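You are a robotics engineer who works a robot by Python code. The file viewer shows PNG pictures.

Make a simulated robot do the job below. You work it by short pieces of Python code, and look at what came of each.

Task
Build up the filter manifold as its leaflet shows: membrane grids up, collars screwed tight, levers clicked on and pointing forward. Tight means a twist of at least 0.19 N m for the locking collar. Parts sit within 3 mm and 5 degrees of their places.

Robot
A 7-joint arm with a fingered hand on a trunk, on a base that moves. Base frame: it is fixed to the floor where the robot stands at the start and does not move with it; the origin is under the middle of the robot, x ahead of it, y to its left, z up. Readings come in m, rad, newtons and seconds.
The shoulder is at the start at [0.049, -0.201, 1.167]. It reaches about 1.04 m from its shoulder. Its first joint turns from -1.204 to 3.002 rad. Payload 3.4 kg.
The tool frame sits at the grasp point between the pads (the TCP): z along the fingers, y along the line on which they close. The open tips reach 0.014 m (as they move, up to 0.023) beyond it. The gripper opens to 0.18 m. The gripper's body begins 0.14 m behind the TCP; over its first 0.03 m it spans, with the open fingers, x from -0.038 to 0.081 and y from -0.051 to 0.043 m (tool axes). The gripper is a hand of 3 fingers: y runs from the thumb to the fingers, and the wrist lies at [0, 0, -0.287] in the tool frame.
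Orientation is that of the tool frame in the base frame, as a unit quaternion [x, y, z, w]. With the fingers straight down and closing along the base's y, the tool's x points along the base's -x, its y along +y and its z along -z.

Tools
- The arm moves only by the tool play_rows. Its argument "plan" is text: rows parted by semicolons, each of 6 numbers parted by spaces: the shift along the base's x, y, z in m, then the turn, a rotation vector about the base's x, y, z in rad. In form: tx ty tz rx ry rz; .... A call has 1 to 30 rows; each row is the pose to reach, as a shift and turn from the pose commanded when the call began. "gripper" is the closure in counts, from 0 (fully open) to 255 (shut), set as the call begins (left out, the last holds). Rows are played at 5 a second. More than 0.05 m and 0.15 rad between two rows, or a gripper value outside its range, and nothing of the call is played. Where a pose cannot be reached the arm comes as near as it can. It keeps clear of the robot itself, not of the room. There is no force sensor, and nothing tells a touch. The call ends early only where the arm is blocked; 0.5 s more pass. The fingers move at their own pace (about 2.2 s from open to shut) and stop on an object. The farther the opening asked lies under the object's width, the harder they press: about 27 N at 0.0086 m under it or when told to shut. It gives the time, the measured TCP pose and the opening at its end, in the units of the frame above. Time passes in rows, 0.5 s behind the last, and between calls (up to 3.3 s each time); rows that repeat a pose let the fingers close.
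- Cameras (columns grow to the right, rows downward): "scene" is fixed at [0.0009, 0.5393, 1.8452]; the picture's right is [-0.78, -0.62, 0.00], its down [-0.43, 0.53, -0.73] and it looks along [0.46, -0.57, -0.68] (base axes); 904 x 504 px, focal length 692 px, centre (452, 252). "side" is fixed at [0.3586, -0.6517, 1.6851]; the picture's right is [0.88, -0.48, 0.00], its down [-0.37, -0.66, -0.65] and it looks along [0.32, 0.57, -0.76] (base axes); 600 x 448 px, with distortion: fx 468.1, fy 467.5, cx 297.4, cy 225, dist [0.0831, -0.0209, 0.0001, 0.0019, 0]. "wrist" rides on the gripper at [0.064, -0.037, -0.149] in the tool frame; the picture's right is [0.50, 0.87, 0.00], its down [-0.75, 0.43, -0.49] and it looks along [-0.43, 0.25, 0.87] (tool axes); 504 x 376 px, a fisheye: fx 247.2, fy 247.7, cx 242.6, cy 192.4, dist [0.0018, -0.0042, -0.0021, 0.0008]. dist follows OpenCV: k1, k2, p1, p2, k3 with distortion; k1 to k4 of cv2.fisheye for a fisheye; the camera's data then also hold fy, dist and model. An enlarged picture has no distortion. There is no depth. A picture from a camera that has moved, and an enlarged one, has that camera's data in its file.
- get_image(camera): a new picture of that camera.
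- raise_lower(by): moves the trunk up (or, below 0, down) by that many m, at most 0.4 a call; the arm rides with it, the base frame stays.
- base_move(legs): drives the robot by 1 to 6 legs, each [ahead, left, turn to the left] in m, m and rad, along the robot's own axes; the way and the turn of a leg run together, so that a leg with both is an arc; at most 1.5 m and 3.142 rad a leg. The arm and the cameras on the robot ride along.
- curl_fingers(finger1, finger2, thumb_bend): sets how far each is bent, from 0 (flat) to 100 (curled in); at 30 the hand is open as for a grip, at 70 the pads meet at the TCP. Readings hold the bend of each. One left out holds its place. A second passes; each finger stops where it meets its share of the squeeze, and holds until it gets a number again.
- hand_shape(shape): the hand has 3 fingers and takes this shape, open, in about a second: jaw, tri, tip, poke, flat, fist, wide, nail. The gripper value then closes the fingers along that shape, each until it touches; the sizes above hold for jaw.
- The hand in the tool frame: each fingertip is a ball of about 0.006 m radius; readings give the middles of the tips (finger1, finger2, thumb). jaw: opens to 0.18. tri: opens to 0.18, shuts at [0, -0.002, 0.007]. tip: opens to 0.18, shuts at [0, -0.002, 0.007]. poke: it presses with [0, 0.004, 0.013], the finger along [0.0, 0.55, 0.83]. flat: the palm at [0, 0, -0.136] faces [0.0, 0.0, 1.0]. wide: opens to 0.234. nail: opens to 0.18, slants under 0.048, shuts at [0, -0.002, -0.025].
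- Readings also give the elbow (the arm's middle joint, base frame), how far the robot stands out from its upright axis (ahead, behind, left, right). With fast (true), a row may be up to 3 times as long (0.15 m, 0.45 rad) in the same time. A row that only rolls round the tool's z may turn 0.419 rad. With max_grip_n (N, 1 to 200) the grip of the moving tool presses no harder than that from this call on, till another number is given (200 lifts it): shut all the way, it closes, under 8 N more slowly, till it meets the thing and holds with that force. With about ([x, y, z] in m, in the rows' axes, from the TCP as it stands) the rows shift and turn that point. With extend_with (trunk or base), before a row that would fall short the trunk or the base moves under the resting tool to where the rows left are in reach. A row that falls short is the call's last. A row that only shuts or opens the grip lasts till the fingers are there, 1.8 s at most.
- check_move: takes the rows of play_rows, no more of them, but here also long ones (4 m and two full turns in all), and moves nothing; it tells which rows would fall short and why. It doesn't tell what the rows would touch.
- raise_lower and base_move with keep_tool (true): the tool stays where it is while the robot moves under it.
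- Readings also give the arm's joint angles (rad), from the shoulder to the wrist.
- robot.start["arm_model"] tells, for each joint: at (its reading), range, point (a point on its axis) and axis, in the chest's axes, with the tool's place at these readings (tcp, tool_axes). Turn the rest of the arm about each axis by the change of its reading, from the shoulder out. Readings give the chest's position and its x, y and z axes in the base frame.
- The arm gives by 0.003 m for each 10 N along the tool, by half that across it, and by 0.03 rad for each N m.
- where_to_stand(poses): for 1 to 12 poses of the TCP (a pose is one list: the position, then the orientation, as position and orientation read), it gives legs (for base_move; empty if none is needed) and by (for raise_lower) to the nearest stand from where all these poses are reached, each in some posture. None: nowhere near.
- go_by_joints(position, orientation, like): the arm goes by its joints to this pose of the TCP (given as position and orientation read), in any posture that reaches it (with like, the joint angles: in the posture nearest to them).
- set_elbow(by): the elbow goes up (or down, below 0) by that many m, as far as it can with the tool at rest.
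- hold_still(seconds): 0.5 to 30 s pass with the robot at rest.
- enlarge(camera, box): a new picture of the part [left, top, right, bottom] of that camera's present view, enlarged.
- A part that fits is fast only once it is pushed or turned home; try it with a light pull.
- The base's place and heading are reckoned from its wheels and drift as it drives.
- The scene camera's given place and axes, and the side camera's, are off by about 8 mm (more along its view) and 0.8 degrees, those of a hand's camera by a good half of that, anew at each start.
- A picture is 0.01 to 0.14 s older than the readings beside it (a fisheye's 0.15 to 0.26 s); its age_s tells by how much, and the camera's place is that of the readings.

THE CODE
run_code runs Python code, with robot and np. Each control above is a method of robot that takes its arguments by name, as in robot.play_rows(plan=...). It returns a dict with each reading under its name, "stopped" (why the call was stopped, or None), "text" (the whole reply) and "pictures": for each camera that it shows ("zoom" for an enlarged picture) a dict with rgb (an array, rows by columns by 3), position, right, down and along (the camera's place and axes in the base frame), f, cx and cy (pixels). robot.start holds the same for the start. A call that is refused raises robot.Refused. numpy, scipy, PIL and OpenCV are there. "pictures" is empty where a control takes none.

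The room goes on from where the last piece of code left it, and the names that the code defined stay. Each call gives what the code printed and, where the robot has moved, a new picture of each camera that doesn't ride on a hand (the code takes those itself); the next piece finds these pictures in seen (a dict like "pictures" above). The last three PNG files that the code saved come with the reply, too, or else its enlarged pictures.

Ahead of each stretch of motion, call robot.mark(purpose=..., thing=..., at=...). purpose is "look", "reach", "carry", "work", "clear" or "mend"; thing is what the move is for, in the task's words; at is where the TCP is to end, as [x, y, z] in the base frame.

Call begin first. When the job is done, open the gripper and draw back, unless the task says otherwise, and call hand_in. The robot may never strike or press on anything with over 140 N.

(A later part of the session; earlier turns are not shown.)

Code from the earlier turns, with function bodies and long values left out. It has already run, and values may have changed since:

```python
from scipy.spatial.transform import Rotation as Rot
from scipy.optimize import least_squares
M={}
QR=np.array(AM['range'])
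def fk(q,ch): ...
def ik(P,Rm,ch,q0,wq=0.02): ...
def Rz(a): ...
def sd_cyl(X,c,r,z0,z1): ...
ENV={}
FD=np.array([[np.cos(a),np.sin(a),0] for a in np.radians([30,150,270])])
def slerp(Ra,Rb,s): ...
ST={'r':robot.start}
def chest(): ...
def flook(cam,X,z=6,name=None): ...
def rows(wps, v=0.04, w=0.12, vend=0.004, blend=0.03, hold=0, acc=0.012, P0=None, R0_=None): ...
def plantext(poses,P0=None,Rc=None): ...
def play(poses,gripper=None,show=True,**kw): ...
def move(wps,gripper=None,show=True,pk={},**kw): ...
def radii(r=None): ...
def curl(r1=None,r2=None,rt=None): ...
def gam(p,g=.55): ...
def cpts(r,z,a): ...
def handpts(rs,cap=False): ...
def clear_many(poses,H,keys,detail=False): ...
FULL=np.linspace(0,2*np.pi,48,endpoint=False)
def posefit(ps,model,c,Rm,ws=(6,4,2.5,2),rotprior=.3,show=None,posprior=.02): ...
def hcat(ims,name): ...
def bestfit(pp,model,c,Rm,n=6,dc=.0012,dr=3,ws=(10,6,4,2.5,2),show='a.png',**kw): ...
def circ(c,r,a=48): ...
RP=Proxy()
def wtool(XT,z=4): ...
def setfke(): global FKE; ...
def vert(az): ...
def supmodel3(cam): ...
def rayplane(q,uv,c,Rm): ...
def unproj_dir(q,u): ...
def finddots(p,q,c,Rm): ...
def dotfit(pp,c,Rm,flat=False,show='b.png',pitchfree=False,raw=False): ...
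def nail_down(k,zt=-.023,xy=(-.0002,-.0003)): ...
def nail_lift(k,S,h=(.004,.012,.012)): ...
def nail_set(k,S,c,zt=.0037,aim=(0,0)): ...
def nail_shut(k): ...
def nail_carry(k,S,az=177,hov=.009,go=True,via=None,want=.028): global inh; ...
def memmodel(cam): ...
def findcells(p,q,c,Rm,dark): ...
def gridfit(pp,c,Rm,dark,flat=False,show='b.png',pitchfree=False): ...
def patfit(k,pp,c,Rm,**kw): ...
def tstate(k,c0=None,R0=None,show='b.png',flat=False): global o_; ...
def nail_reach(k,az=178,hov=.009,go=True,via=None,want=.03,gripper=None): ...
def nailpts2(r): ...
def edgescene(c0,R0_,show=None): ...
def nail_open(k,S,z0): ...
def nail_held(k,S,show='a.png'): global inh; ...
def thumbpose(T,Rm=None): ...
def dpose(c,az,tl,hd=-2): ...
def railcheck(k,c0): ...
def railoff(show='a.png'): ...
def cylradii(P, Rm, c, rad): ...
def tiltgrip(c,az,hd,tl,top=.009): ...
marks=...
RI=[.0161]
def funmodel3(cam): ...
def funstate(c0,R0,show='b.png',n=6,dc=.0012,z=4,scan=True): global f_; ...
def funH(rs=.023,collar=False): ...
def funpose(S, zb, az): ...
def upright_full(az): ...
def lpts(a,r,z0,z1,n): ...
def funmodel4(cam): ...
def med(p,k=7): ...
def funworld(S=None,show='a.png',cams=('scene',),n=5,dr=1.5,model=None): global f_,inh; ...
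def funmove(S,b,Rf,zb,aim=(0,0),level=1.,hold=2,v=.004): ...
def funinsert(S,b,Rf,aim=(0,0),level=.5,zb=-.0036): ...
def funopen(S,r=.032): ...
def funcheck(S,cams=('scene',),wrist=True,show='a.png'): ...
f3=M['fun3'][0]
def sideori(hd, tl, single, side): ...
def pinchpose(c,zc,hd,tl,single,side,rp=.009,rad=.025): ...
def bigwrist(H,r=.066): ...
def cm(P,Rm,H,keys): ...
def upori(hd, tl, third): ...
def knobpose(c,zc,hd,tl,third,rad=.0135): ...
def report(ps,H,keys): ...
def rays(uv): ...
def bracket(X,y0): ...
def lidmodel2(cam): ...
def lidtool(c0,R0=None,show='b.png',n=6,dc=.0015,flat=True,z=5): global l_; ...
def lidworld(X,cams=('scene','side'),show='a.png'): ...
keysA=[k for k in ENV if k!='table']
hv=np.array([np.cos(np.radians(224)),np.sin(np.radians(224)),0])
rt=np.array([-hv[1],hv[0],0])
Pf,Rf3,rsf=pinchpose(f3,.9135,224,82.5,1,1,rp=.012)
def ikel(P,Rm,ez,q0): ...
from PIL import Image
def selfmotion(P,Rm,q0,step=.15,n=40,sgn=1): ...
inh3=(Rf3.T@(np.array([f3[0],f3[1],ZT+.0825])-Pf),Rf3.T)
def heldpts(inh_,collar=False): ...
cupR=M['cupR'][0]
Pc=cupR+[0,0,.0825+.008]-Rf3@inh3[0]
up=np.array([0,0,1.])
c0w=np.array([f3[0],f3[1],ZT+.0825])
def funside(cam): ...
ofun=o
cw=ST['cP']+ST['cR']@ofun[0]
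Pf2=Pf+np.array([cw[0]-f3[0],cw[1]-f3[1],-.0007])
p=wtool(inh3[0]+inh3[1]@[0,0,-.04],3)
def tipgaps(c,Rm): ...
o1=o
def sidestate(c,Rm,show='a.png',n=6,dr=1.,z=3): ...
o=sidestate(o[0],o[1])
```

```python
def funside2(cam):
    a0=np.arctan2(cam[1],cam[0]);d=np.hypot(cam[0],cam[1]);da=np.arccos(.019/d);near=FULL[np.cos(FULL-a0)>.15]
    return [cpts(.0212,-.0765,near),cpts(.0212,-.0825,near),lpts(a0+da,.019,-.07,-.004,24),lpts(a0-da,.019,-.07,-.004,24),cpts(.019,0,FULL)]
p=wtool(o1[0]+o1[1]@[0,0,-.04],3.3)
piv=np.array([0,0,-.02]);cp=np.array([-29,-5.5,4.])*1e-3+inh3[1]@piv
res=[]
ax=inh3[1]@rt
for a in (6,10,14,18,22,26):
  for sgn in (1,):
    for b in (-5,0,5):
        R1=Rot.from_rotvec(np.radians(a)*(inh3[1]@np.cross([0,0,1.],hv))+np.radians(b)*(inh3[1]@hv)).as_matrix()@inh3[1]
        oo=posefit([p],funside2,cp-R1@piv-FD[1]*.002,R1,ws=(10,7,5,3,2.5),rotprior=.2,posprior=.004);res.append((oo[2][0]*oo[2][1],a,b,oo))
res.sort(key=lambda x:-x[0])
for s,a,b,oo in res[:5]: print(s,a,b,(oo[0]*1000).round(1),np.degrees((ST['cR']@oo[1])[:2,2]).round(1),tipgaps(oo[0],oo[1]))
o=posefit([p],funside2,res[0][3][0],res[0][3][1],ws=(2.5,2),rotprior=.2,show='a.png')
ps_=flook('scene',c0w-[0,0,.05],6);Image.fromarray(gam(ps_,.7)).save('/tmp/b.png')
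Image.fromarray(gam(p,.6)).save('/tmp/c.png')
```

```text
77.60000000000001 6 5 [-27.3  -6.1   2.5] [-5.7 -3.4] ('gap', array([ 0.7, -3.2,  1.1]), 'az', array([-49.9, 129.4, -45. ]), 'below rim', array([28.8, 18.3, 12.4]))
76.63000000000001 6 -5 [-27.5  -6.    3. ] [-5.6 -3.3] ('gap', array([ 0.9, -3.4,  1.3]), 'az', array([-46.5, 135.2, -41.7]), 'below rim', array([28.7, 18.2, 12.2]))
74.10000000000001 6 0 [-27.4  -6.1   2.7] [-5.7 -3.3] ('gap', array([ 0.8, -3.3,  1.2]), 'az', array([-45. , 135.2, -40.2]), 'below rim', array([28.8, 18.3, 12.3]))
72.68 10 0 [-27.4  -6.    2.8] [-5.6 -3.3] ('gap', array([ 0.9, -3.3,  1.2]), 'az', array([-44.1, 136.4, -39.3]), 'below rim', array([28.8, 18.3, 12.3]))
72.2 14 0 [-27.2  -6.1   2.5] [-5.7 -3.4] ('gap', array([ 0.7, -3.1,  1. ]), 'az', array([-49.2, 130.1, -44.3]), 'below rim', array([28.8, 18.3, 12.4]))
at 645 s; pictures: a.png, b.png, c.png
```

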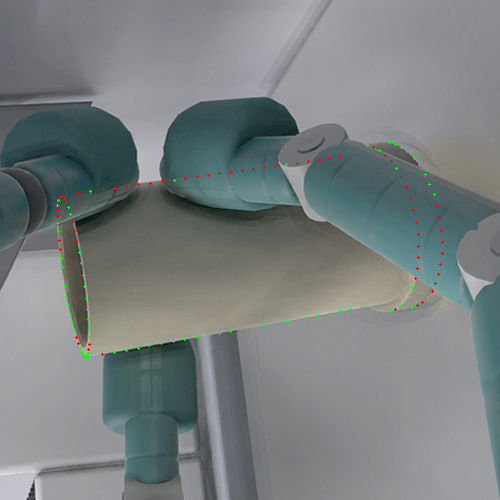

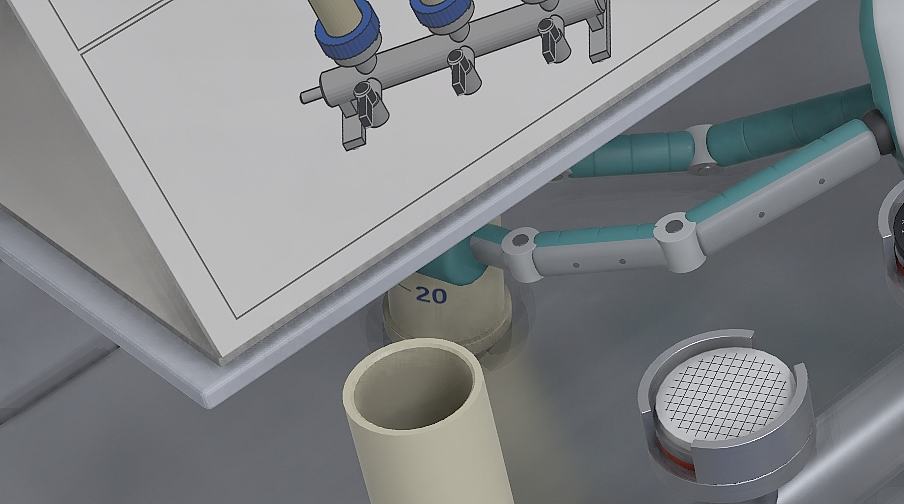

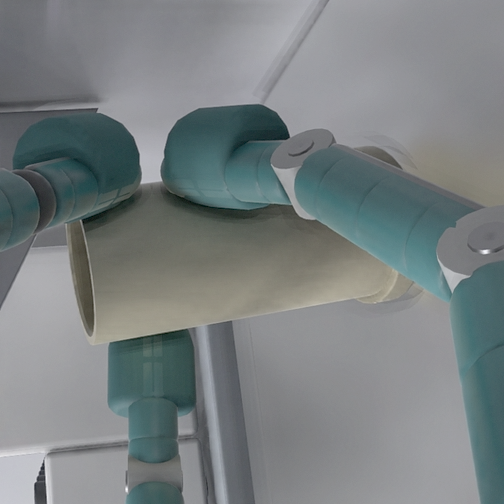

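```python
inh=(o[0],o[1]);h=heldpts(inh);Hgr=handpts(radii()[0]);Hh=bigwrist((np.r_[Hgr[0],h[0]],np.r_[Hgr[1],h[1]],Hgr[2]+['held']*len(h[1])))
Pb=Pf2+up*.007
ps=rows([(Pb+hv*.06+rt*.018,Rf3)],v=.012,acc=.005,vend=.004,hold=1)
report(ps,Hh,[k for k in keysA if k!='fun3'])
play(ps);print(radii())
def sidestate(c,Rm,show='a.png',n=6,dr=1.5,z=3.3):
    p=wtool(c+Rm@[0,0,-.04],z)
    o=bestfit([p],funside2,c,Rm,n=n,dc=.0007,dr=dr,ws=(8,5,3,2.5),rotprior=.1,posprior=.004,show=show)
    print('t %.1f'%ST['r']['t'],(o[0]*1000).round(1),o[2],'world tilt',np.degrees((ST['cR']@o[1])[:2,2]).round(1),tipgaps(o[0],o[1]));return o
o=sidestate(o[0],o[1])
```

```text
shelf 16 f2a@5 | leaflet 26 f2a@6 | tube 26 palm@2 | cupR 15 f1a@6 | lid3 22 wrist2@4 | table2 4 held@0 | 8 rows
t 646.8 stop None P [ 0.8843 -0.1238  0.9205] open 0.0017 bend [68.0, 54.0, 69.0] q [1.9, 0.71, -2.4, 1.84, 2.07, 0.62, -3.0] | err mm [ 1.1 -2.5 -0.2] deg [0.16 0.07 0.14]
(array([0.0102, 0.0419, 0.0099]), array([0.0093, 0.0073, 0.0075]))
t 646.8 [-27.5  -5.7   3.1] (89, 0.8) world tilt [-5.4 -3.9] ('gap', array([ 1.4, -3.8,  1.6]), 'az', array([-48.4, 133.6, -43.5]), 'below rim', array([28.2, 18.1, 11.7]))
at 647 s; pictures: scene, side, a.png
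```

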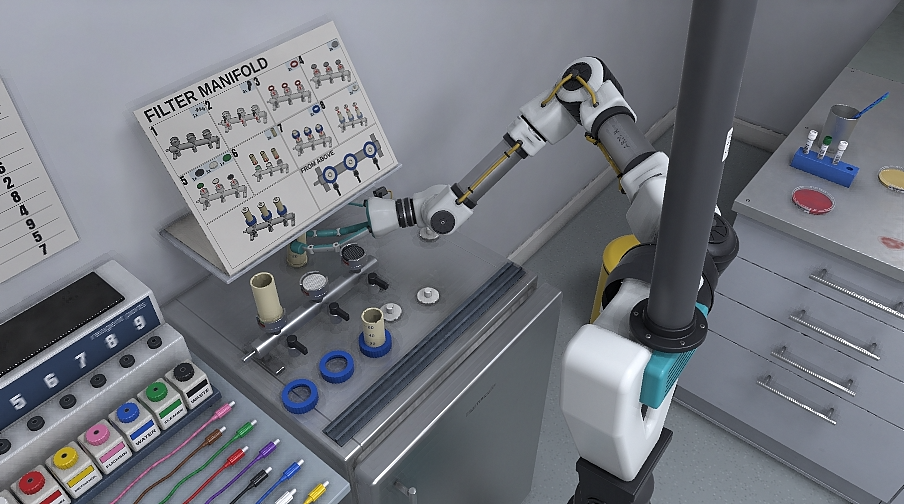

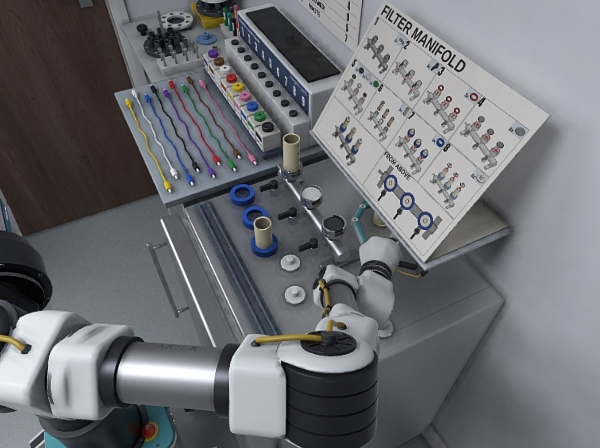

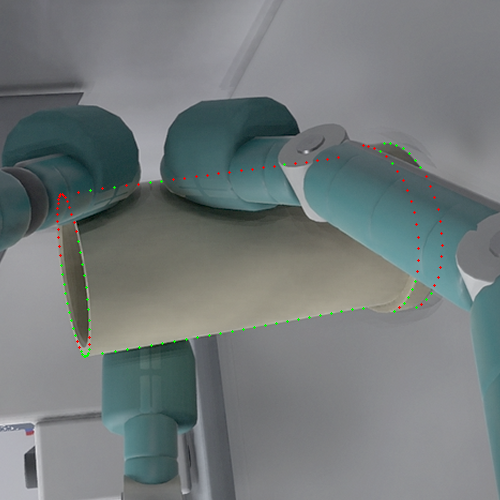

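```python
inh=(o[0],o[1]);h=heldpts(inh);Hh=bigwrist((np.r_[Hgr[0],h[0]],np.r_[Hgr[1],h[1]],Hgr[2]+['held']*len(h[1])))
setfke();qn=np.array(ST['r']['joint angles'])
axw=(Rf3@inh[1])[:,2];dR=Rot.from_rotvec(np.cross(axw,up)).as_matrix();Rl=dR@Rf3
print(np.degrees((Rl@inh[1])[:2,2]),np.degrees(np.arccos(-Rl[2,2])))
kk=[k for k in keysA if k!='fun3']
for hd in (190,200,210,224,235,245,255):
    Rc=Rz(hd-224)@Rl;Pc=cupR+[0,0,.0825-.0037]-Rc@inh[0]
    cl=clear_many([(Pc,Rc)],bigwrist(Hgr),kk,True)[0]
    q,e=ik(Pc-FKE[0],FKE[1].T@Rc,chest(),np.array([1.9,1.0,-2.3,2.1,1.9,.4,-2.9]),.005)
    q2,e2=ik(Pc-FKE[0],FKE[1].T@Rc,chest(),np.array([1.9,1.0,-2.3,2.1,-1.3,-.4,.2]),.005)
    q3,e3=ik(Pc-FKE[0],FKE[1].T@Rc,chest(),np.array([.5,1.0,-.8,2.1,-.3,.4,-1.2]),.005)
    print(hd,Pc.round(3),cl,q.round(2),'%.3f'%e,q2.round(2),'%.3f'%e2,q3.round(2),'%.3f'%e3,fk(q3,chest())[2][3].round(2))
```

```text
[-0.0125 -0.009 ] 75.85710801739023
190 [ 0.726 -0.141  1.012] (35.8, 'cupR', 'f0b') [ 2.18  0.44 -2.57  2.42  2.86  1.48 -3.  ] 1.288 [ 2.05  0.75 -2.52  2.47 -0.21 -1.41 -0.42] 0.000 [ 0.65  0.71 -1.03  2.46 -0.29 -1.36 -1.5 ] 0.000 [ 0.35 -0.49  0.91]
200 [ 0.73  -0.141  1.012] (35.8, 'cupR', 'f0b') [ 2.28  0.46 -2.57  2.4   2.86  1.27 -3.  ] 1.160 [ 2.09  0.91 -2.57  2.42 -0.38 -1.08 -0.46] 0.000 [ 0.71  0.92 -1.04  2.46 -0.15 -1.07 -1.43] 0.000 [ 0.33 -0.55  0.97]
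210 [ 0.734 -0.141  1.012] (23.5, 'brR', 'wrist2') [ 2.31  0.98 -2.57  2.24  2.25  0.46 -3.  ] 1.021 [ 2.13  1.04 -2.57  2.31 -0.56 -0.72 -0.43] 0.000 [ 0.77  1.08 -1.06  2.41 -0.04 -0.75 -1.42] 0.000 [ 0.31 -0.58  1.01]
224 [ 0.739 -0.139  1.012] (25.3, 'brR', 'wrist') [ 2.34  1.03 -2.57  2.26  2.11  0.33 -3.  ] 0.444 [ 2.09  1.15 -2.39  2.07 -1.18 -0.23  0.12] 0.000 [ 0.53  0.96 -0.39  2.06 -1.85  0.6   0.37] 0.000 [ 0.3  -0.56  0.97]
235 [ 0.742 -0.137  1.012] (26.8, 'brR', 'wrist') [ 2.32  1.05 -2.52  2.27  2.02  0.24 -3.  ] 0.000 [ 2.34  0.98 -2.57  1.93 -2.14 -0.33  1.24] 0.000 [ 1.15  1.21 -1.33  1.97 -0.71  0.22 -0.63] 0.000 [ 0.32 -0.6   1.09]
245 [ 0.745 -0.134  1.012] (22.7, 'brR', 'palm') [ 0.57  0.82 -0.3   2.15  1.57 -0.9  -3.  ] 0.086 [ 2.33  0.9  -2.57  1.8  -2.44 -0.53  1.54] 0.000 [ 1.01  1.12 -1.1   1.81 -0.68  0.52 -0.73] 0.000 [ 0.33 -0.59  1.06]
255 [ 0.748 -0.132  1.012] (10.9, 'leaflet', 'cam') [ 0.62  0.58 -0.14  2.08  1.57 -1.27 -3.  ] 0.432 [ 2.28  0.8  -2.57  1.64 -2.54 -0.78  1.63] 0.000 [ 1.03  1.02 -1.07  1.63 -0.64  0.79 -0.83] 0.000 [ 0.36 -0.57  1.05]
at 647 s; pictures: none, as the robot has not moved
```

```python
ch0=chest()
def ikm(P,Rm,ch,q0):
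    # solution with the widest margin from the joint limits
    P=P-FKE[0];Rm=FKE[1].T@Rm
    def f(q):
        p,r,_=fk(q,ch);m=np.minimum(q-QR[:,0],QR[:,1]-q)
        return np.r_[(p-P)*100,Rot.from_matrix(r@Rm.T).as_rotvec()*30,np.maximum(0,.6-m)*.3,.003*(q-q0)]
    s=least_squares(f,q0);q=s.x;return q,np.linalg.norm(f(q)[:6])/10,np.minimum(q-QR[:,0],QR[:,1]-q).min()
for dz in (0,.06,.12,.18):
    for hd in (228,232,236,240,244,248):
        Rc=Rz(hd-224)@Rl;Pc=cupR+[0,0,.0825-.0037]-Rc@inh[0]
        q,e,m=ikm(Pc,Rc,(ch0[0]+[0,0,dz],ch0[1]),np.array([2.2,1.0,-2.4,2.1,1.9,.4,-2.9]))
        print(dz,hd,q.round(2),'%.3f margin %.2f'%(e,m))
```

```text
0 228 [ 2.5   0.83 -2.76  2.34  2.29  0.54 -3.09] 0.001 margin -0.19
0 232 [ 2.42  0.96 -2.64  2.3   2.17  0.37 -3.07] 0.001 margin -0.08
0 236 [ 2.26  1.09 -2.45  2.26  1.95  0.19 -2.97] 0.001 margin 0.04
0 240 [ 0.74  1.09 -0.66  2.21  1.57 -0.53 -2.9 ] 0.000 margin 0.10
0 244 [ 1.43  1.19 -1.67  1.92 -0.18  0.35 -1.14] 0.000 margin 0.60
0 248 [ 1.68  1.16 -1.97  1.9   0.08  0.42 -1.37] 0.000 margin 0.60
0.06 228 [ 2.3   0.85 -2.7   2.3   2.24  0.6  -3.17] 0.001 margin -0.16
0.06 232 [ 2.21  0.98 -2.57  2.25  2.11  0.41 -3.15] 0.001 margin -0.14
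0.06 236 [ 2.02  1.1  -2.34  2.21  1.89  0.23 -3.04] 0.001 margin -0.03
0.06 240 [ 1.08  1.17 -1.41  1.92 -0.27  0.26 -1.18] 0.000 margin 0.60
0.06 244 [ 1.35  1.17 -1.72  1.92  0.06  0.31 -1.48] 0.000 margin 0.60
0.06 248 [ 1.56  1.14 -1.97  1.88  0.23  0.41 -1.61] 0.000 margin 0.60
0.12 228 [ 2.07  0.89 -2.6   2.23  2.17  0.61 -3.24] 0.001 margin -0.24
0.12 232 [ 1.96  1.   -2.44  2.18  2.03  0.43 -3.2 ] 0.001 margin -0.20
0.12 236 [ 1.75  1.1  -2.19  2.14  1.78  0.25 -3.05] 0.001 margin -0.05
0.12 240 [ 1.03  1.14 -1.49  1.92  0.11  0.22 -1.64] 0.000 margin 0.60
0.12 244 [ 1.37  1.13 -1.87  1.92  0.46  0.31 -1.92] 0.000 margin 0.60
0.12 248 [ 1.45  1.09 -1.97  1.83  0.37  0.43 -1.83] 0.000 margin 0.60
0.18 228 [ 1.82  0.92 -2.46  2.13  2.08  0.61 -3.28] 0.001 margin -0.28
0.18 232 [ 1.7   1.01 -2.29  2.09  1.91  0.44 -3.2 ] 0.001 margin -0.20
0.18 236 [ 1.44  1.09 -1.99  2.05  1.59  0.26 -3.  ] 0.001 margin -0.00
0.18 240 [ 1.1   1.1  -1.67  1.92  0.67  0.23 -2.23] 0.000 margin 0.60
0.18 244 [ 1.35  1.06 -1.97  1.86  0.71  0.37 -2.21] 0.000 margin 0.60
0.18 248 [ 1.34  1.03 -1.97  1.75  0.48  0.47 -2.  ] 0.000 margin 0.60
at 647 s; pictures: none, as the robot has not moved
```

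```python
def RH(hd): return Rz(hd-224)@Rl
hdc=245
Rc=RH(hdc);Pc=cupR+[0,0,.0825+.008]-Rc@inh[0]
wO=[(Pb+hv*.15+rt*.034+up*.002,slerp(Rf3,Rl,.3)),(np.array([.778,-.245,.925]),slerp(Rf3,Rl,.7)),(np.array([.735,-.262,.945]),RH(230)),(np.array([.715,-.255,1.015]),RH(243)),(np.array([.725,-.2,Pc[2]+.008]),RH(246)),(Pc,Rc)]
pO=rows(wO,v=.025,w=.1,acc=.008,vend=.004,hold=2)
report(pO,Hh,kk)
q=qn.copy()
for (P_,R_),c_ in zip(pO,clear_many(pO,Hh,kk,True)):
    q,e=ik(P_-FKE[0],FKE[1].T@R_,chest(),q,.02);J=fk(q,chest())[2]
    print(P_.round(3),q.round(2),'el',J[3].round(3),'e %.4f'%e,c_)
print(RP.check_move(plan=plantext(pO[:30]))['text'])
```

```text
shelf 10 f2a@5 | leaflet 20 f2a@4 | tube 24 f1b@3 | foot-1 19 held@5 | cupR 8 held@19 | lid3 16 f0a@7 | table2 5 held@0 | brR 20 f2c@11 | 22 rows
[ 0.879 -0.128  0.921] [ 1.92  0.71 -2.44  1.86  2.08  0.64 -3.  ] el [ 0.473 -0.491  1.219] e 0.0000 (5.1, 'table2', 'held')
[ 0.869 -0.14   0.921] [ 1.94  0.75 -2.45  1.89  2.06  0.63 -3.  ] el [ 0.464 -0.503  1.221] e 0.0000 (5.5, 'table2', 'held')
[ 0.856 -0.159  0.922] [ 1.97  0.81 -2.48  1.93  2.03  0.62 -2.99] el [ 0.448 -0.52   1.224] e 0.0000 (6.0, 'table2', 'held')
[ 0.841 -0.179  0.922] [ 2.    0.87 -2.51  1.98  1.98  0.6  -2.98] el [ 0.43  -0.537  1.226] e 0.0000 (6.7, 'table2', 'held')
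[ 0.826 -0.198  0.923] [ 2.03  0.93 -2.54  2.02  1.94  0.57 -2.97] el [ 0.41  -0.554  1.227] e 0.0000 (7.4, 'table2', 'held')
[ 0.809 -0.216  0.924] [ 2.06  1.01 -2.57  2.06  1.9   0.53 -2.97] el [ 0.387 -0.571  1.226] e 0.0000 (8.2, 'table2', 'held')
[ 0.791 -0.232  0.925] [ 2.09  1.1  -2.57  2.1   1.85  0.46 -2.97] el [ 0.358 -0.59   1.219] e 0.0000 (9.4, 'table2', 'held')
[ 0.772 -0.246  0.929] [ 2.11  1.2  -2.57  2.14  1.74  0.37 -2.92] el [ 0.326 -0.607  1.209] e 0.0001 (13.8, 'table2', 'held')
[ 0.752 -0.255  0.937] [ 2.13  1.3  -2.57  2.16  1.45  0.29 -2.7 ] el [ 0.292 -0.622  1.195] e 0.0005 (22.5, 'lid3', 'f0a')
[ 0.736 -0.26   0.952] [ 2.12  1.37 -2.57  2.13  0.93  0.28 -2.25] el [ 0.268 -0.63   1.182] e 0.0009 (35.7, 'shelf', 'f2b')
[ 0.727 -0.259  0.973] [ 2.13  1.39 -2.57  2.06  0.51  0.37 -1.85] el [ 0.261 -0.632  1.18 ] e 0.0005 (25.1, 'brR', 'f2b')
[ 0.721 -0.256  0.996] [ 2.18  1.39 -2.57  1.99  0.3   0.48 -1.62] el [ 0.262 -0.631  1.185] e 0.0002 (19.8, 'brR', 'f2c')
[ 0.718 -0.246  1.013] [ 2.21  1.36 -2.57  1.96  0.24  0.54 -1.54] el [ 0.27  -0.629  1.193] e 0.0001 (33.5, 'brR', 'f2c')
[ 0.72  -0.227  1.024] [ 2.21  1.32 -2.55  1.96  0.25  0.54 -1.53] el [ 0.285 -0.624  1.202] e 0.0000 (47.4, 'brR', 'f1a')
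[ 0.725 -0.204  1.029] [ 2.18  1.27 -2.51  1.98  0.3   0.5  -1.56] el [ 0.301 -0.618  1.207] e 0.0000 (29.9, 'cupR', 'held')
[ 0.731 -0.181  1.029] [ 2.12  1.23 -2.45  2.    0.36  0.45 -1.6 ] el [ 0.318 -0.611  1.209] e 0.0001 (14.2, 'cupR', 'held')
[ 0.737 -0.161  1.027] [ 2.07  1.2  -2.39  2.02  0.42  0.4  -1.64] el [ 0.331 -0.605  1.207] e 0.0001 (11.3, 'cupR', 'held')
[ 0.741 -0.147  1.026] [ 2.02  1.17 -2.33  2.03  0.46  0.36 -1.68] el [ 0.341 -0.601  1.204] e 0.0001 (9.5, 'cupR', 'held')
[ 0.744 -0.138  1.025] [ 1.99  1.16 -2.3   2.03  0.49  0.33 -1.7 ] el [ 0.347 -0.598  1.201] e 0.0000 (8.4, 'cupR', 'held')
[ 0.745 -0.134  1.024] [ 1.98  1.15 -2.28  2.03  0.5   0.32 -1.71] el [ 0.35  -0.597  1.2  ] e 0.0000 (8.0, 'cupR', 'held')
[ 0.745 -0.134  1.024] [ 1.98  1.15 -2.28  2.03  0.5   0.32 -1.71] el [ 0.35  -0.597  1.2  ] e 0.0000 (8.0, 'cupR', 'held')
[ 0.745 -0.134  1.024] [ 1.98  1.15 -2.28  2.03  0.5   0.32 -1.71] el [ 0.35  -0.597  1.2  ] e 0.0000 (8.0, 'cupR', 'held')
every row is in reach
fingertips at the last pose, as now bent (base frame): [[0.744, -0.117, 1.015], [0.701, -0.097, 1.023], [0.745, -0.114, 1.031]]
at 647 s; pictures: scene, side
```

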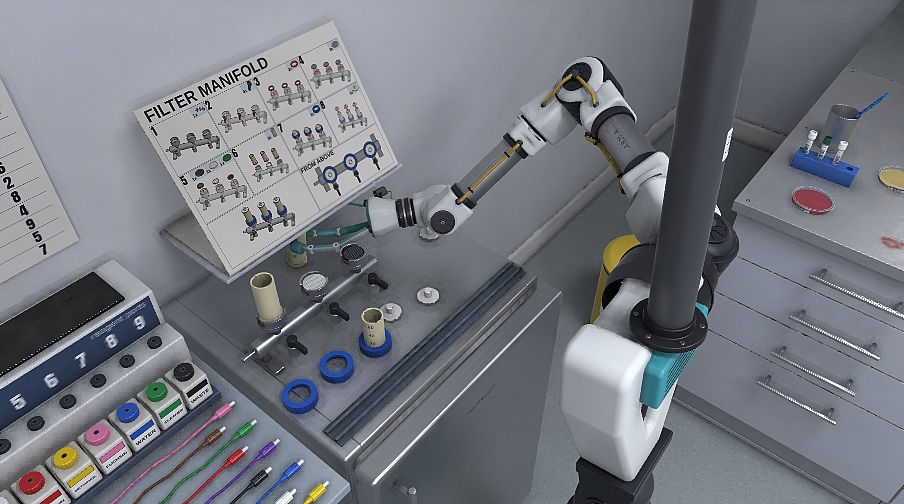

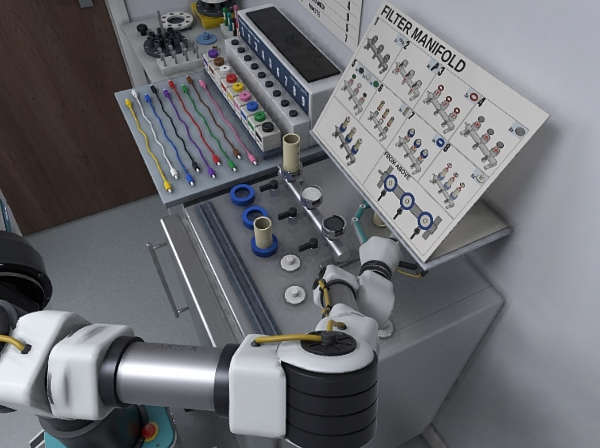

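```python
Pc=cupR+[0,0,.0825+.010]-Rc@inh[0]
wO=[(Pb+hv*.15+rt*.034+up*.001,slerp(Rf3,Rl,.1)),(np.array([.778,-.245,.925]),slerp(Rf3,Rl,.55)),(np.array([.735,-.262,.947]),RH(230)),(np.array([.713,-.255,1.015]),RH(243)),(np.array([.725,-.2,Pc[2]+.01]),RH(246)),(Pc,Rc)]
pO=rows(wO,v=.022,w=.09,acc=.008,vend=.004,hold=2)
report(pO,Hh,kk)
r=play(pO);print(radii(),r['elbow'])
o=sidestate(o[0],o[1])
```

```text
shelf 13 f2a@5 | leaflet 22 f2a@5 | tube 21 f1a@3 | foot-1 19 held@6 | cupR 9 f1a@1 | lid3 16 f0a@8 | table2 5 held@0 | brR 18 f2b@12 | 24 rows
t 651.7 stop None P [ 0.7464 -0.1355  1.0265] open 0.0017 bend [68.0, 54.0, 69.0] q [1.82, 1.18, -2.08, 1.97, 0.19, 0.34, -1.42] | err mm [ 1.1 -1.   0.4] deg [-0.14  0.11  0.03]
(array([0.0085, 0.0419, 0.0099]), array([0.0091, 0.0073, 0.0075])) [0.3454, -0.6006, 1.1704]
t 651.7 [-26.8  -6.4   1.7] (85, 0.81) world tilt [-0.1 -1.4] ('gap', array([-0.3, -3. ,  0.8]), 'az', array([-49.8, 128.5, -44.3]), 'below rim', array([27.1, 19. , 12.2]))
at 652 s; pictures: scene, side, a.png
```

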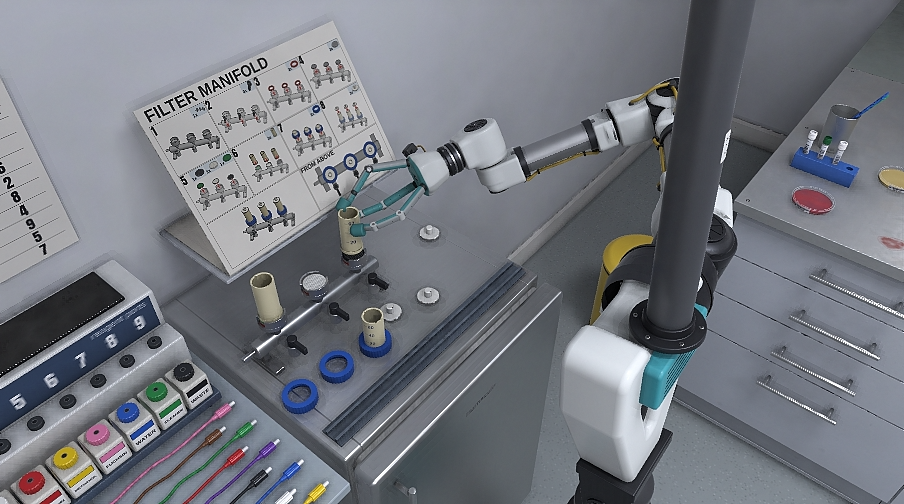

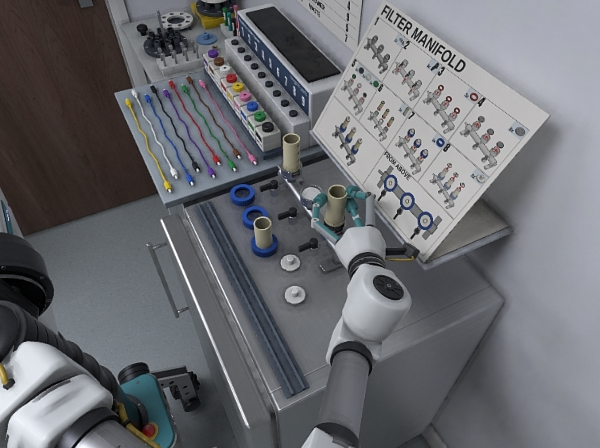

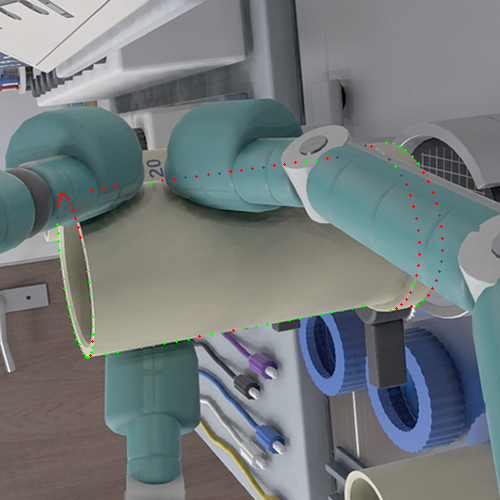

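```python
inh=(o[0],o[1])
def funany(cam):
    if np.linalg.norm(cam)<.3: return funside2(cam)
    return funmodel4(cam)
def funworld2(S,cams=('scene','side'),n=5,dr=1.,show='a.png',c0=None,R0=None):
    if c0 is None: c0=ST['cP']+ST['cR']@inh[0];R0=ST['cR']@inh[1]
    pp=[flook(k,c0-R0[:,2]*.045,6) for k in cams]
    o=bestfit(pp,funany,c0,R0,n=n,dc=.001,dr=dr,ws=(9,6,4,2.5,2),rotprior=.3,posprior=.004,show=show)
    b=o[0]-o[1][:,2]*.0825
    print('t %.1f'%ST['r']['t'],'world tilt',np.degrees(o[1][:2,2]).round(2),o[2],'| top',((o[0]-M['cup'+S][0])*1000).round(1),'| bottom',((b-M['cup'+S][0])*1000).round(1))
    return o[0],o[1],b,pp
ct,Rf,b,pp=funworld2('R')
ring=circ(cupR,.0254,40)
hcat([marks(p,np.r_[ring,circ(cupR,.0222,40)],None) for p in pp],'b.png')
```

```text
t 651.7 world tilt [-0.04 -1.72] (306, 0.76) | top [ 1.7 -1.9 93.3] | bottom [ 1.7  0.6 10.8]
at 652 s; pictures: a.png, b.png
```

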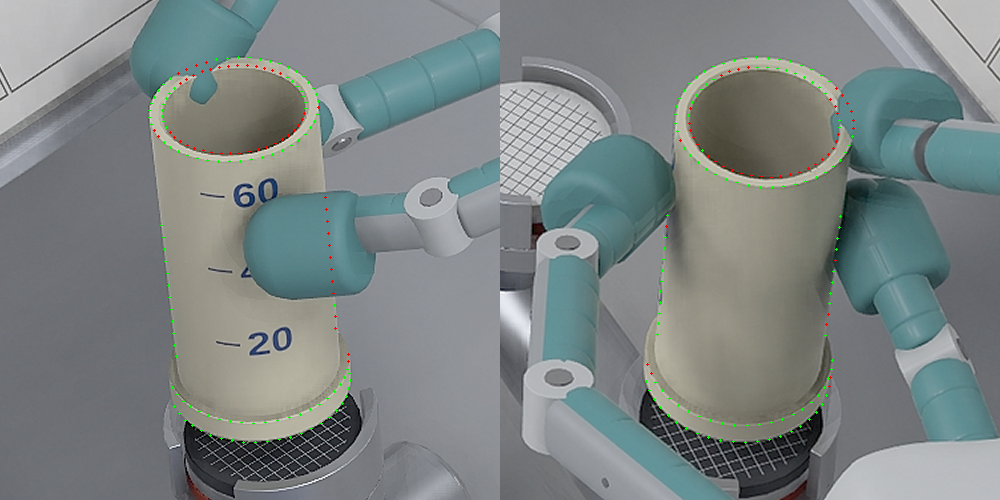

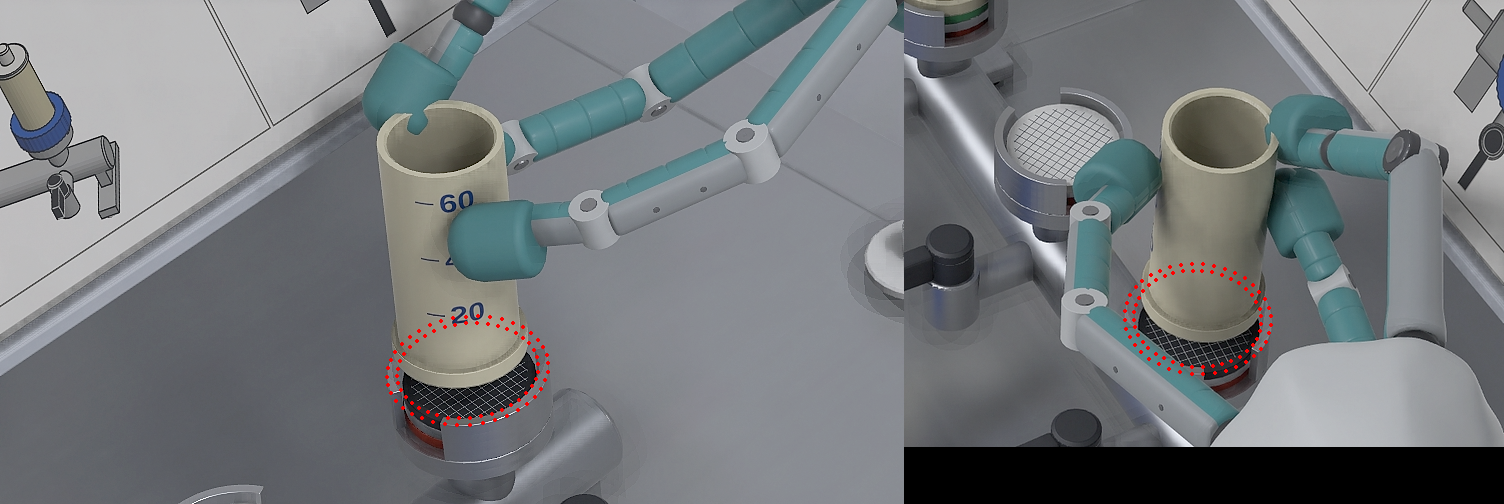

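```python
def funmove2(S,b,Rf,zb,aim=(0,0),level=1.,hold=1,v=.004):
    tgt=M['cup'+S][0]+[aim[0],aim[1],zb];dR=Rot.from_rotvec(level*np.cross(Rf[:,2],[0,0,1.])).as_matrix()
    Pn_=tgt+dR@(ST['cP']-b);move([(Pn_,dR@ST['cR'])],v=v,acc=.003,vend=.002,hold=hold)
inh=(ST['cR'].T@(ct-ST['cP']),ST['cR'].T@Rf)
funmove2('R',b,Rf,.003)
ct,Rf,b,pp=funworld2('R',dr=.5);inh=(ST['cR'].T@(ct-ST['cP']),ST['cR'].T@Rf)
```

```text
t 652.8 stop None P [ 0.7449 -0.1342  1.0203] open 0.0017 bend [68.0, 54.0, 69.0] q [1.83, 1.18, -2.1, 1.98, 0.16, 0.32, -1.41] | err mm [ 1.3 -1.1  1.5] deg [0.21 0.08 0.12]
t 652.8 world tilt [-0.16 -0.36] (302, 0.82) | top [-0.9 -0.1 86.5] | bottom [-0.7  0.4  4. ]
at 653 s; pictures: scene, side, a.png
```

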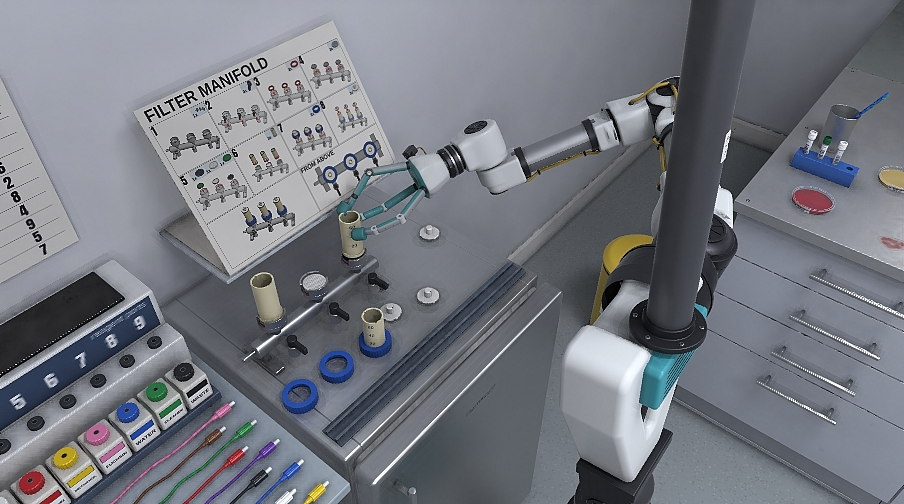

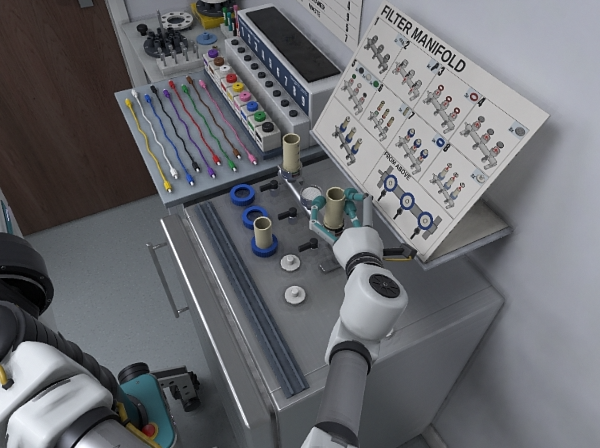

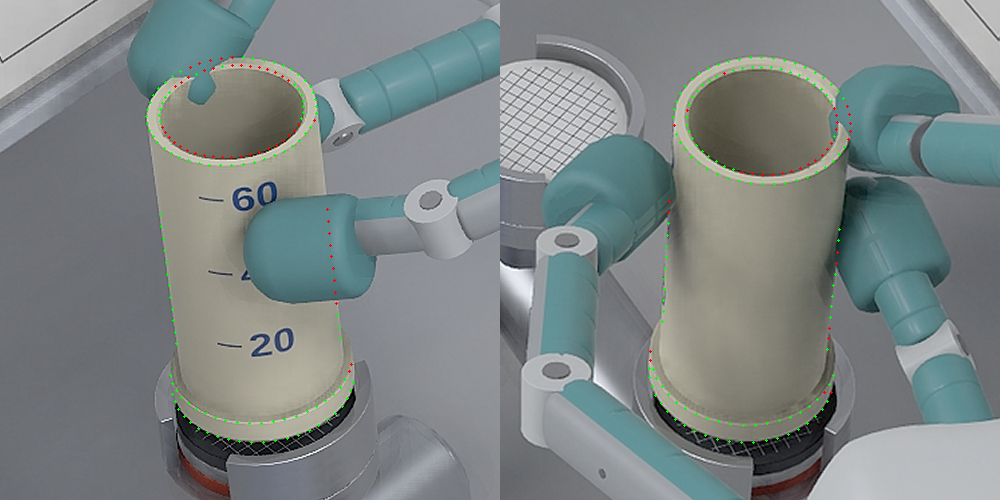

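```python
def funinsert2(S,b,zb=-.0035,aim=(0,0),gain=1.):
    cup=M['cup'+S][0];d=b-cup;P0=ST['cP']-gain*np.array([d[0]-aim[0],d[1]-aim[1],0])-[0,0,d[2]]
    zs=[min(d[2],.0025),.001,-.0005,(zb-.0005)/2,zb,zb]
    play([(P0+[0,0,z],ST['cR']) for z in zs])
funinsert2('R',b)
ct,Rf,b,pp=funworld2('R',dr=.5)
```

```text
t 654.2 stop None P [ 0.746  -0.1338  1.0123] open 0.0017 bend [68.0, 54.0, 69.0] q [1.8, 1.18, -2.09, 1.97, 0.17, 0.33, -1.43] | err mm [ 1.7 -0.3  1.1] deg [0.21 0.08 0.12]
t 654.2 world tilt [ 0.19 -0.47] (291, 0.71) | top [-0.2 -1.1 79. ] | bottom [-0.4 -0.4 -3.5]
at 654 s; pictures: scene, side, a.png
```

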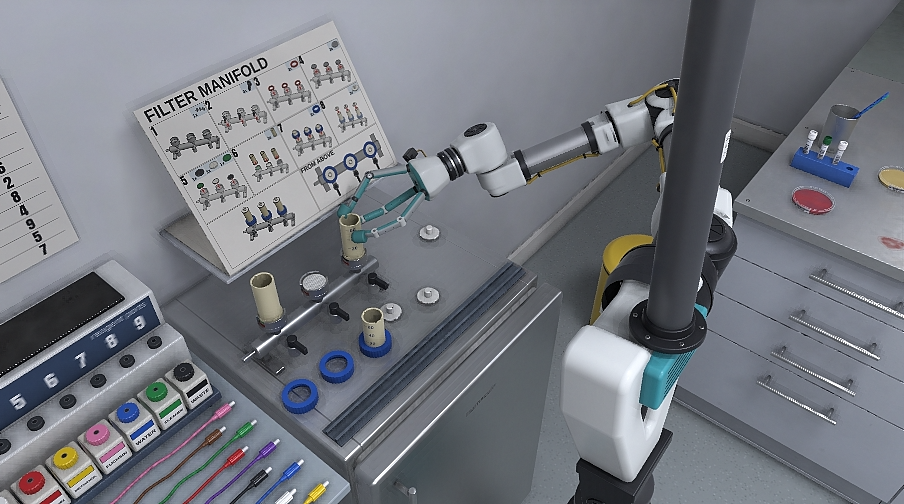

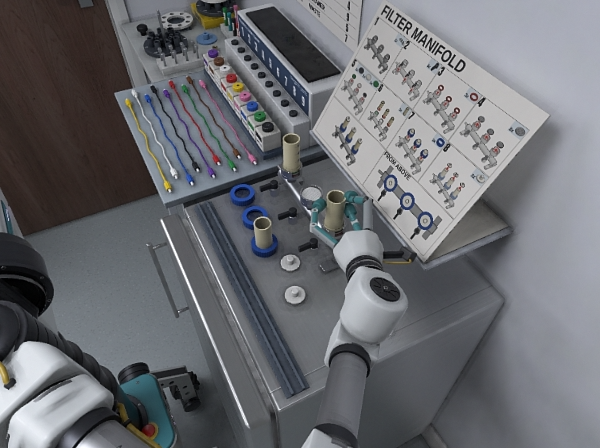

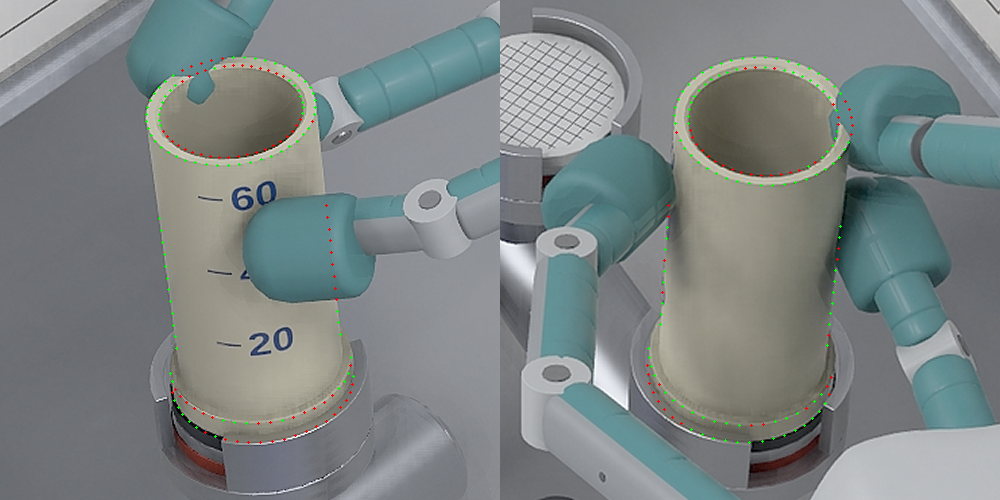

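```python
RP.mark(purpose='clear',thing='funnel in cup R',at=[float(v) for v in ST['cP']+Rz(21)@hv*.05])
curl(.019,.051,.019)
ct,Rf,b,pp=funworld2('R',dr=.5,c0=cupR+[0,0,.079],R0=np.eye(3))
print(tipgaps(ST['cR'].T@(ct-ST['cP']),ST['cR'].T@Rf))
```

```text
t 655.3 stop None P [ 0.7462 -0.1336  1.012 ] open 0.0191 bend [64.0, 50.0, 64.0] q [1.8, 1.18, -2.09, 1.97, 0.17, 0.33, -1.43] | err mm [ 1.9 -0.1  0.8] deg [0.21 0.08 0.12]
{'finger1': 64.5, 'finger2': 50.2, 'thumb_bend': 64.5} (array([0.0196, 0.0517, 0.0199]), array([0.0072, 0.0066, 0.0064]))
t 655.3 world tilt [-0.05 -0.01] (314, 0.74) | top [-0.7  0.2 78. ] | bottom [-0.6  0.2 -4.5]
('gap', array([5. , 6.7, 5.5]), 'az', array([-59. , 130.9, -42.9]), 'below rim', array([36.4, 19.7,  3.4]))
at 655 s; pictures: scene, side, a.png
```

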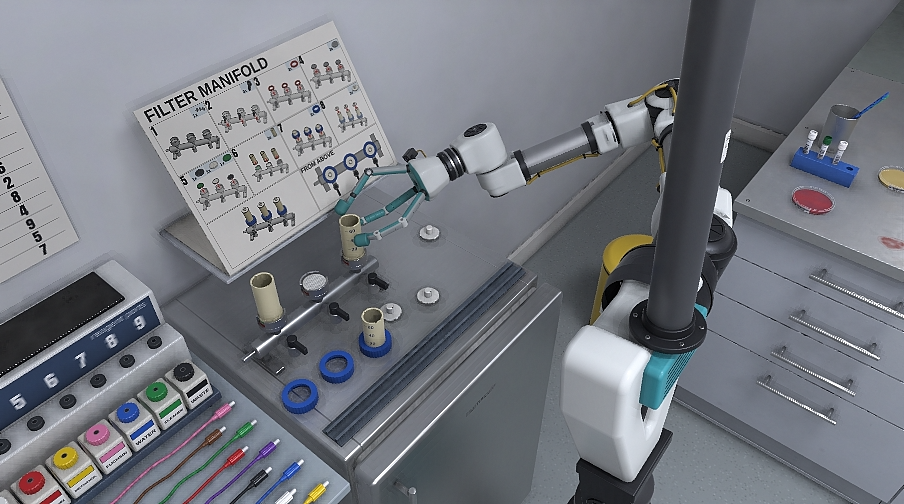

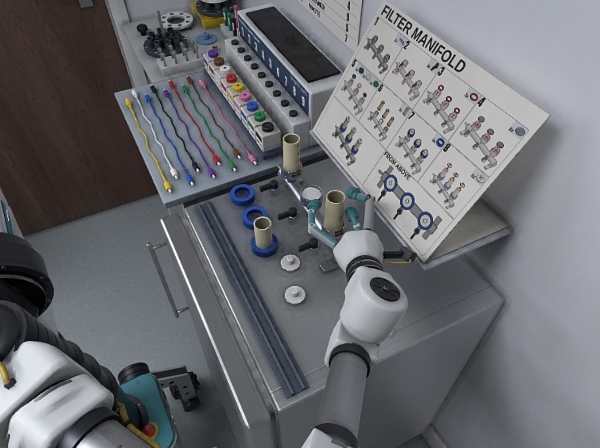

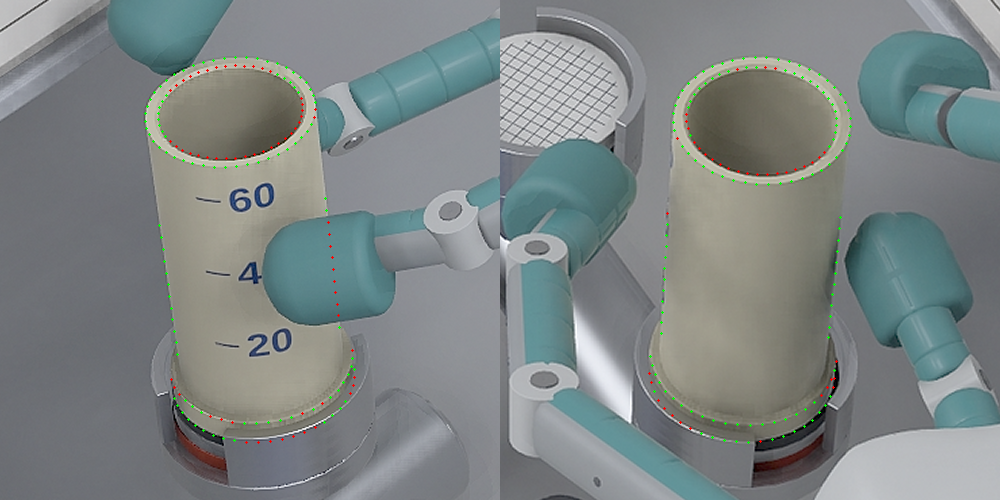

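```python
top=np.array([*((ct+b)/2)[:2],cupR[2]-.0037+.0825]);M['funR']=(top,.019);ENV['funR']=lambda X,c=top:sd_cyl(X,c,.019,c[2]-.0825,c[2])
ENV.pop('fun3',None);M.pop('fun3',None);keysA=[k for k in ENV if k!='table']
print(M['fun1'],M.get('col3'))
# re-measure fun1 and its collar with the fixed cameras
c1=M['fun1'][0];pp=[flook(k,c1-[0,0,.04],6) for k in ('scene','side')]
def funtop(cam):
    a0=np.arctan2(cam[1],cam[0]);return [cpts(.019,0,FULL),cpts(RI[0],0,FULL),lpts(a0+np.pi/2,.019,-.05,-.01,14),lpts(a0-np.pi/2,.019,-.05,-.01,14)]
o=bestfit(pp,funtop,c1,np.eye(3),n=4,dc=.001,dr=.3,ws=(8,5,3,2),rotprior=.3,posprior=.004,show='a.png');print(o[0].round(4),np.degrees(o[1][:2,2]).round(2),o[2])
f1=o[0]
h245=Rz(21)@hv
Rv=vert(178);Pg=f1+[0,0,-.011+.0072]
setfke()
w1=[(ST['cP']+h245*.055+up*.004,ST['cR'])]
p1=rows(w1,v=.02,acc=.008,vend=.02)
report(p1,bigwrist(handpts(radii()[0])),keysA)
w2=[(np.array([.67,-.18,1.03]),slerp(ST['cR'],Rv,.35)),(np.array([.615,-.08,1.01]),slerp(ST['cR'],Rv,.88)),(Pg+up*.045,Rv),(Pg+up*.025,Rv)]
p2=rows(w2,P0=p1[-1][0],R0_=p1[-1][1],v=.035,w=.11,acc=.012,hold=2)
report(p2,bigwrist(handpts(np.array([.025,.045,.025]))),keysA)
q=np.array(ST['r']['joint angles'])
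for P_,R_ in p1+p2:
    q,e=ik(P_-FKE[0],FKE[1].T@R_,chest(),q,.02);J=fk(q,chest())[2]
    print(P_.round(3),q.round(2),'el',J[3].round(3),'e %.4f'%e)
print(RP.check_move(plan=plantext(p1+p2))['text'])
```

```text
(array([ 0.6046, -0.0328,  0.9323]), 0.019) (array([ 0.6046, -0.0328,  0.8687]), 0.03)
[ 0.6043 -0.0326  0.9324] [ 0.16 -0.05] (245, 0.95)
brR 21 palm@0 | funR 5 f2c@0 | 4 rows
fun1 9 f0c@16 | 19 rows
[ 0.741 -0.14   1.012] [ 1.81  1.19 -2.1   1.98  0.15  0.33 -1.42] el [ 0.341 -0.603  1.17 ] e 0.0000
[ 0.736 -0.152  1.013] [ 1.84  1.23 -2.12  1.99  0.13  0.36 -1.41] el [ 0.33  -0.608  1.171] e 0.0000
[ 0.728 -0.168  1.014] [ 1.86  1.26 -2.15  1.99  0.09  0.39 -1.39] el [ 0.316 -0.614  1.172] e 0.0000
[ 0.721 -0.183  1.015] [ 1.89  1.3  -2.17  1.98  0.06  0.43 -1.36] el [ 0.302 -0.62   1.172] e 0.0000
[ 0.717 -0.183  1.016] [ 1.95  1.3  -2.22  1.98 -0.01  0.44 -1.28] el [ 0.302 -0.619  1.179] e 0.0001
[ 0.71  -0.183  1.019] [ 2.08  1.29 -2.31  1.97 -0.15  0.46 -1.13] el [ 0.302 -0.618  1.194] e 0.0001
[ 0.698 -0.182  1.022] [ 2.24  1.25 -2.43  1.96 -0.32  0.51 -0.95] el [ 0.304 -0.615  1.218] e 0.0001
[ 0.687 -0.181  1.025] [ 2.38  1.21 -2.52  1.96 -0.44  0.56 -0.8 ] el [ 0.307 -0.609  1.243] e 0.0001
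[ 0.676 -0.18   1.028] [ 2.48  1.15 -2.57  1.95 -0.53  0.62 -0.68] el [ 0.312 -0.6    1.268] e 0.0001
[ 0.666 -0.173  1.028] [ 2.53  1.09 -2.57  1.95 -0.62  0.67 -0.56] el [ 0.322 -0.588  1.292] e 0.0001
[ 0.658 -0.159  1.026] [ 2.55  0.99 -2.57  1.95 -0.66  0.7  -0.47] el [ 0.338 -0.567  1.32 ] e 0.0000
[ 0.65  -0.144  1.023] [ 2.58  0.88 -2.57  1.95 -0.68  0.73 -0.4 ] el [ 0.353 -0.541  1.349] e 0.0000
[ 0.642 -0.13   1.02 ] [ 2.6   0.77 -2.56  1.94 -0.69  0.76 -0.35] el [ 0.368 -0.51   1.377] e 0.0000
[ 0.634 -0.115  1.017] [ 2.61  0.66 -2.55  1.92 -0.68  0.8  -0.3 ] el [ 0.381 -0.476  1.402] e 0.0000
[ 0.627 -0.101  1.014] [ 2.62  0.54 -2.54  1.89 -0.67  0.85 -0.26] el [ 0.393 -0.438  1.422] e 0.0000
[ 0.619 -0.086  1.01 ] [ 2.62  0.43 -2.52  1.86 -0.66  0.9  -0.23] el [ 0.403 -0.398  1.437] e 0.0000
[ 0.612 -0.065  0.998] [ 2.6   0.31 -2.51  1.82 -0.64  0.94 -0.2 ] el [ 0.417 -0.353  1.445] e 0.0000
[ 0.607 -0.044  0.983] [ 2.57  0.2  -2.49  1.78 -0.63  0.96 -0.17] el [ 0.429 -0.312  1.445] e 0.0000
[ 0.604 -0.033  0.969] [ 2.55  0.14 -2.49  1.75 -0.62  0.96 -0.15] el [ 0.438 -0.289  1.441] e 0.0000
[ 0.604 -0.033  0.957] [ 2.53  0.13 -2.5   1.76 -0.63  0.94 -0.14] el [ 0.442 -0.286  1.437] e 0.0000
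[ 0.604 -0.033  0.954] [ 2.53  0.13 -2.5   1.76 -0.64  0.93 -0.14] el [ 0.444 -0.285  1.435] e 0.0000
[ 0.604 -0.033  0.954] [ 2.53  0.13 -2.5   1.76 -0.64  0.93 -0.14] el [ 0.444 -0.285  1.435] e 0.0000
[ 0.604 -0.033  0.954] [ 2.53  0.13 -2.5   1.76 -0.64  0.93 -0.14] el [ 0.444 -0.285  1.435] e 0.0000
every row is in reach
fingertips at the last pose, as now bent (base frame): [[0.603, -0.039, 0.946], [0.542, -0.02, 0.947], [0.604, -0.004, 0.947]]
at 655 s; pictures: scene, side, a.png
```

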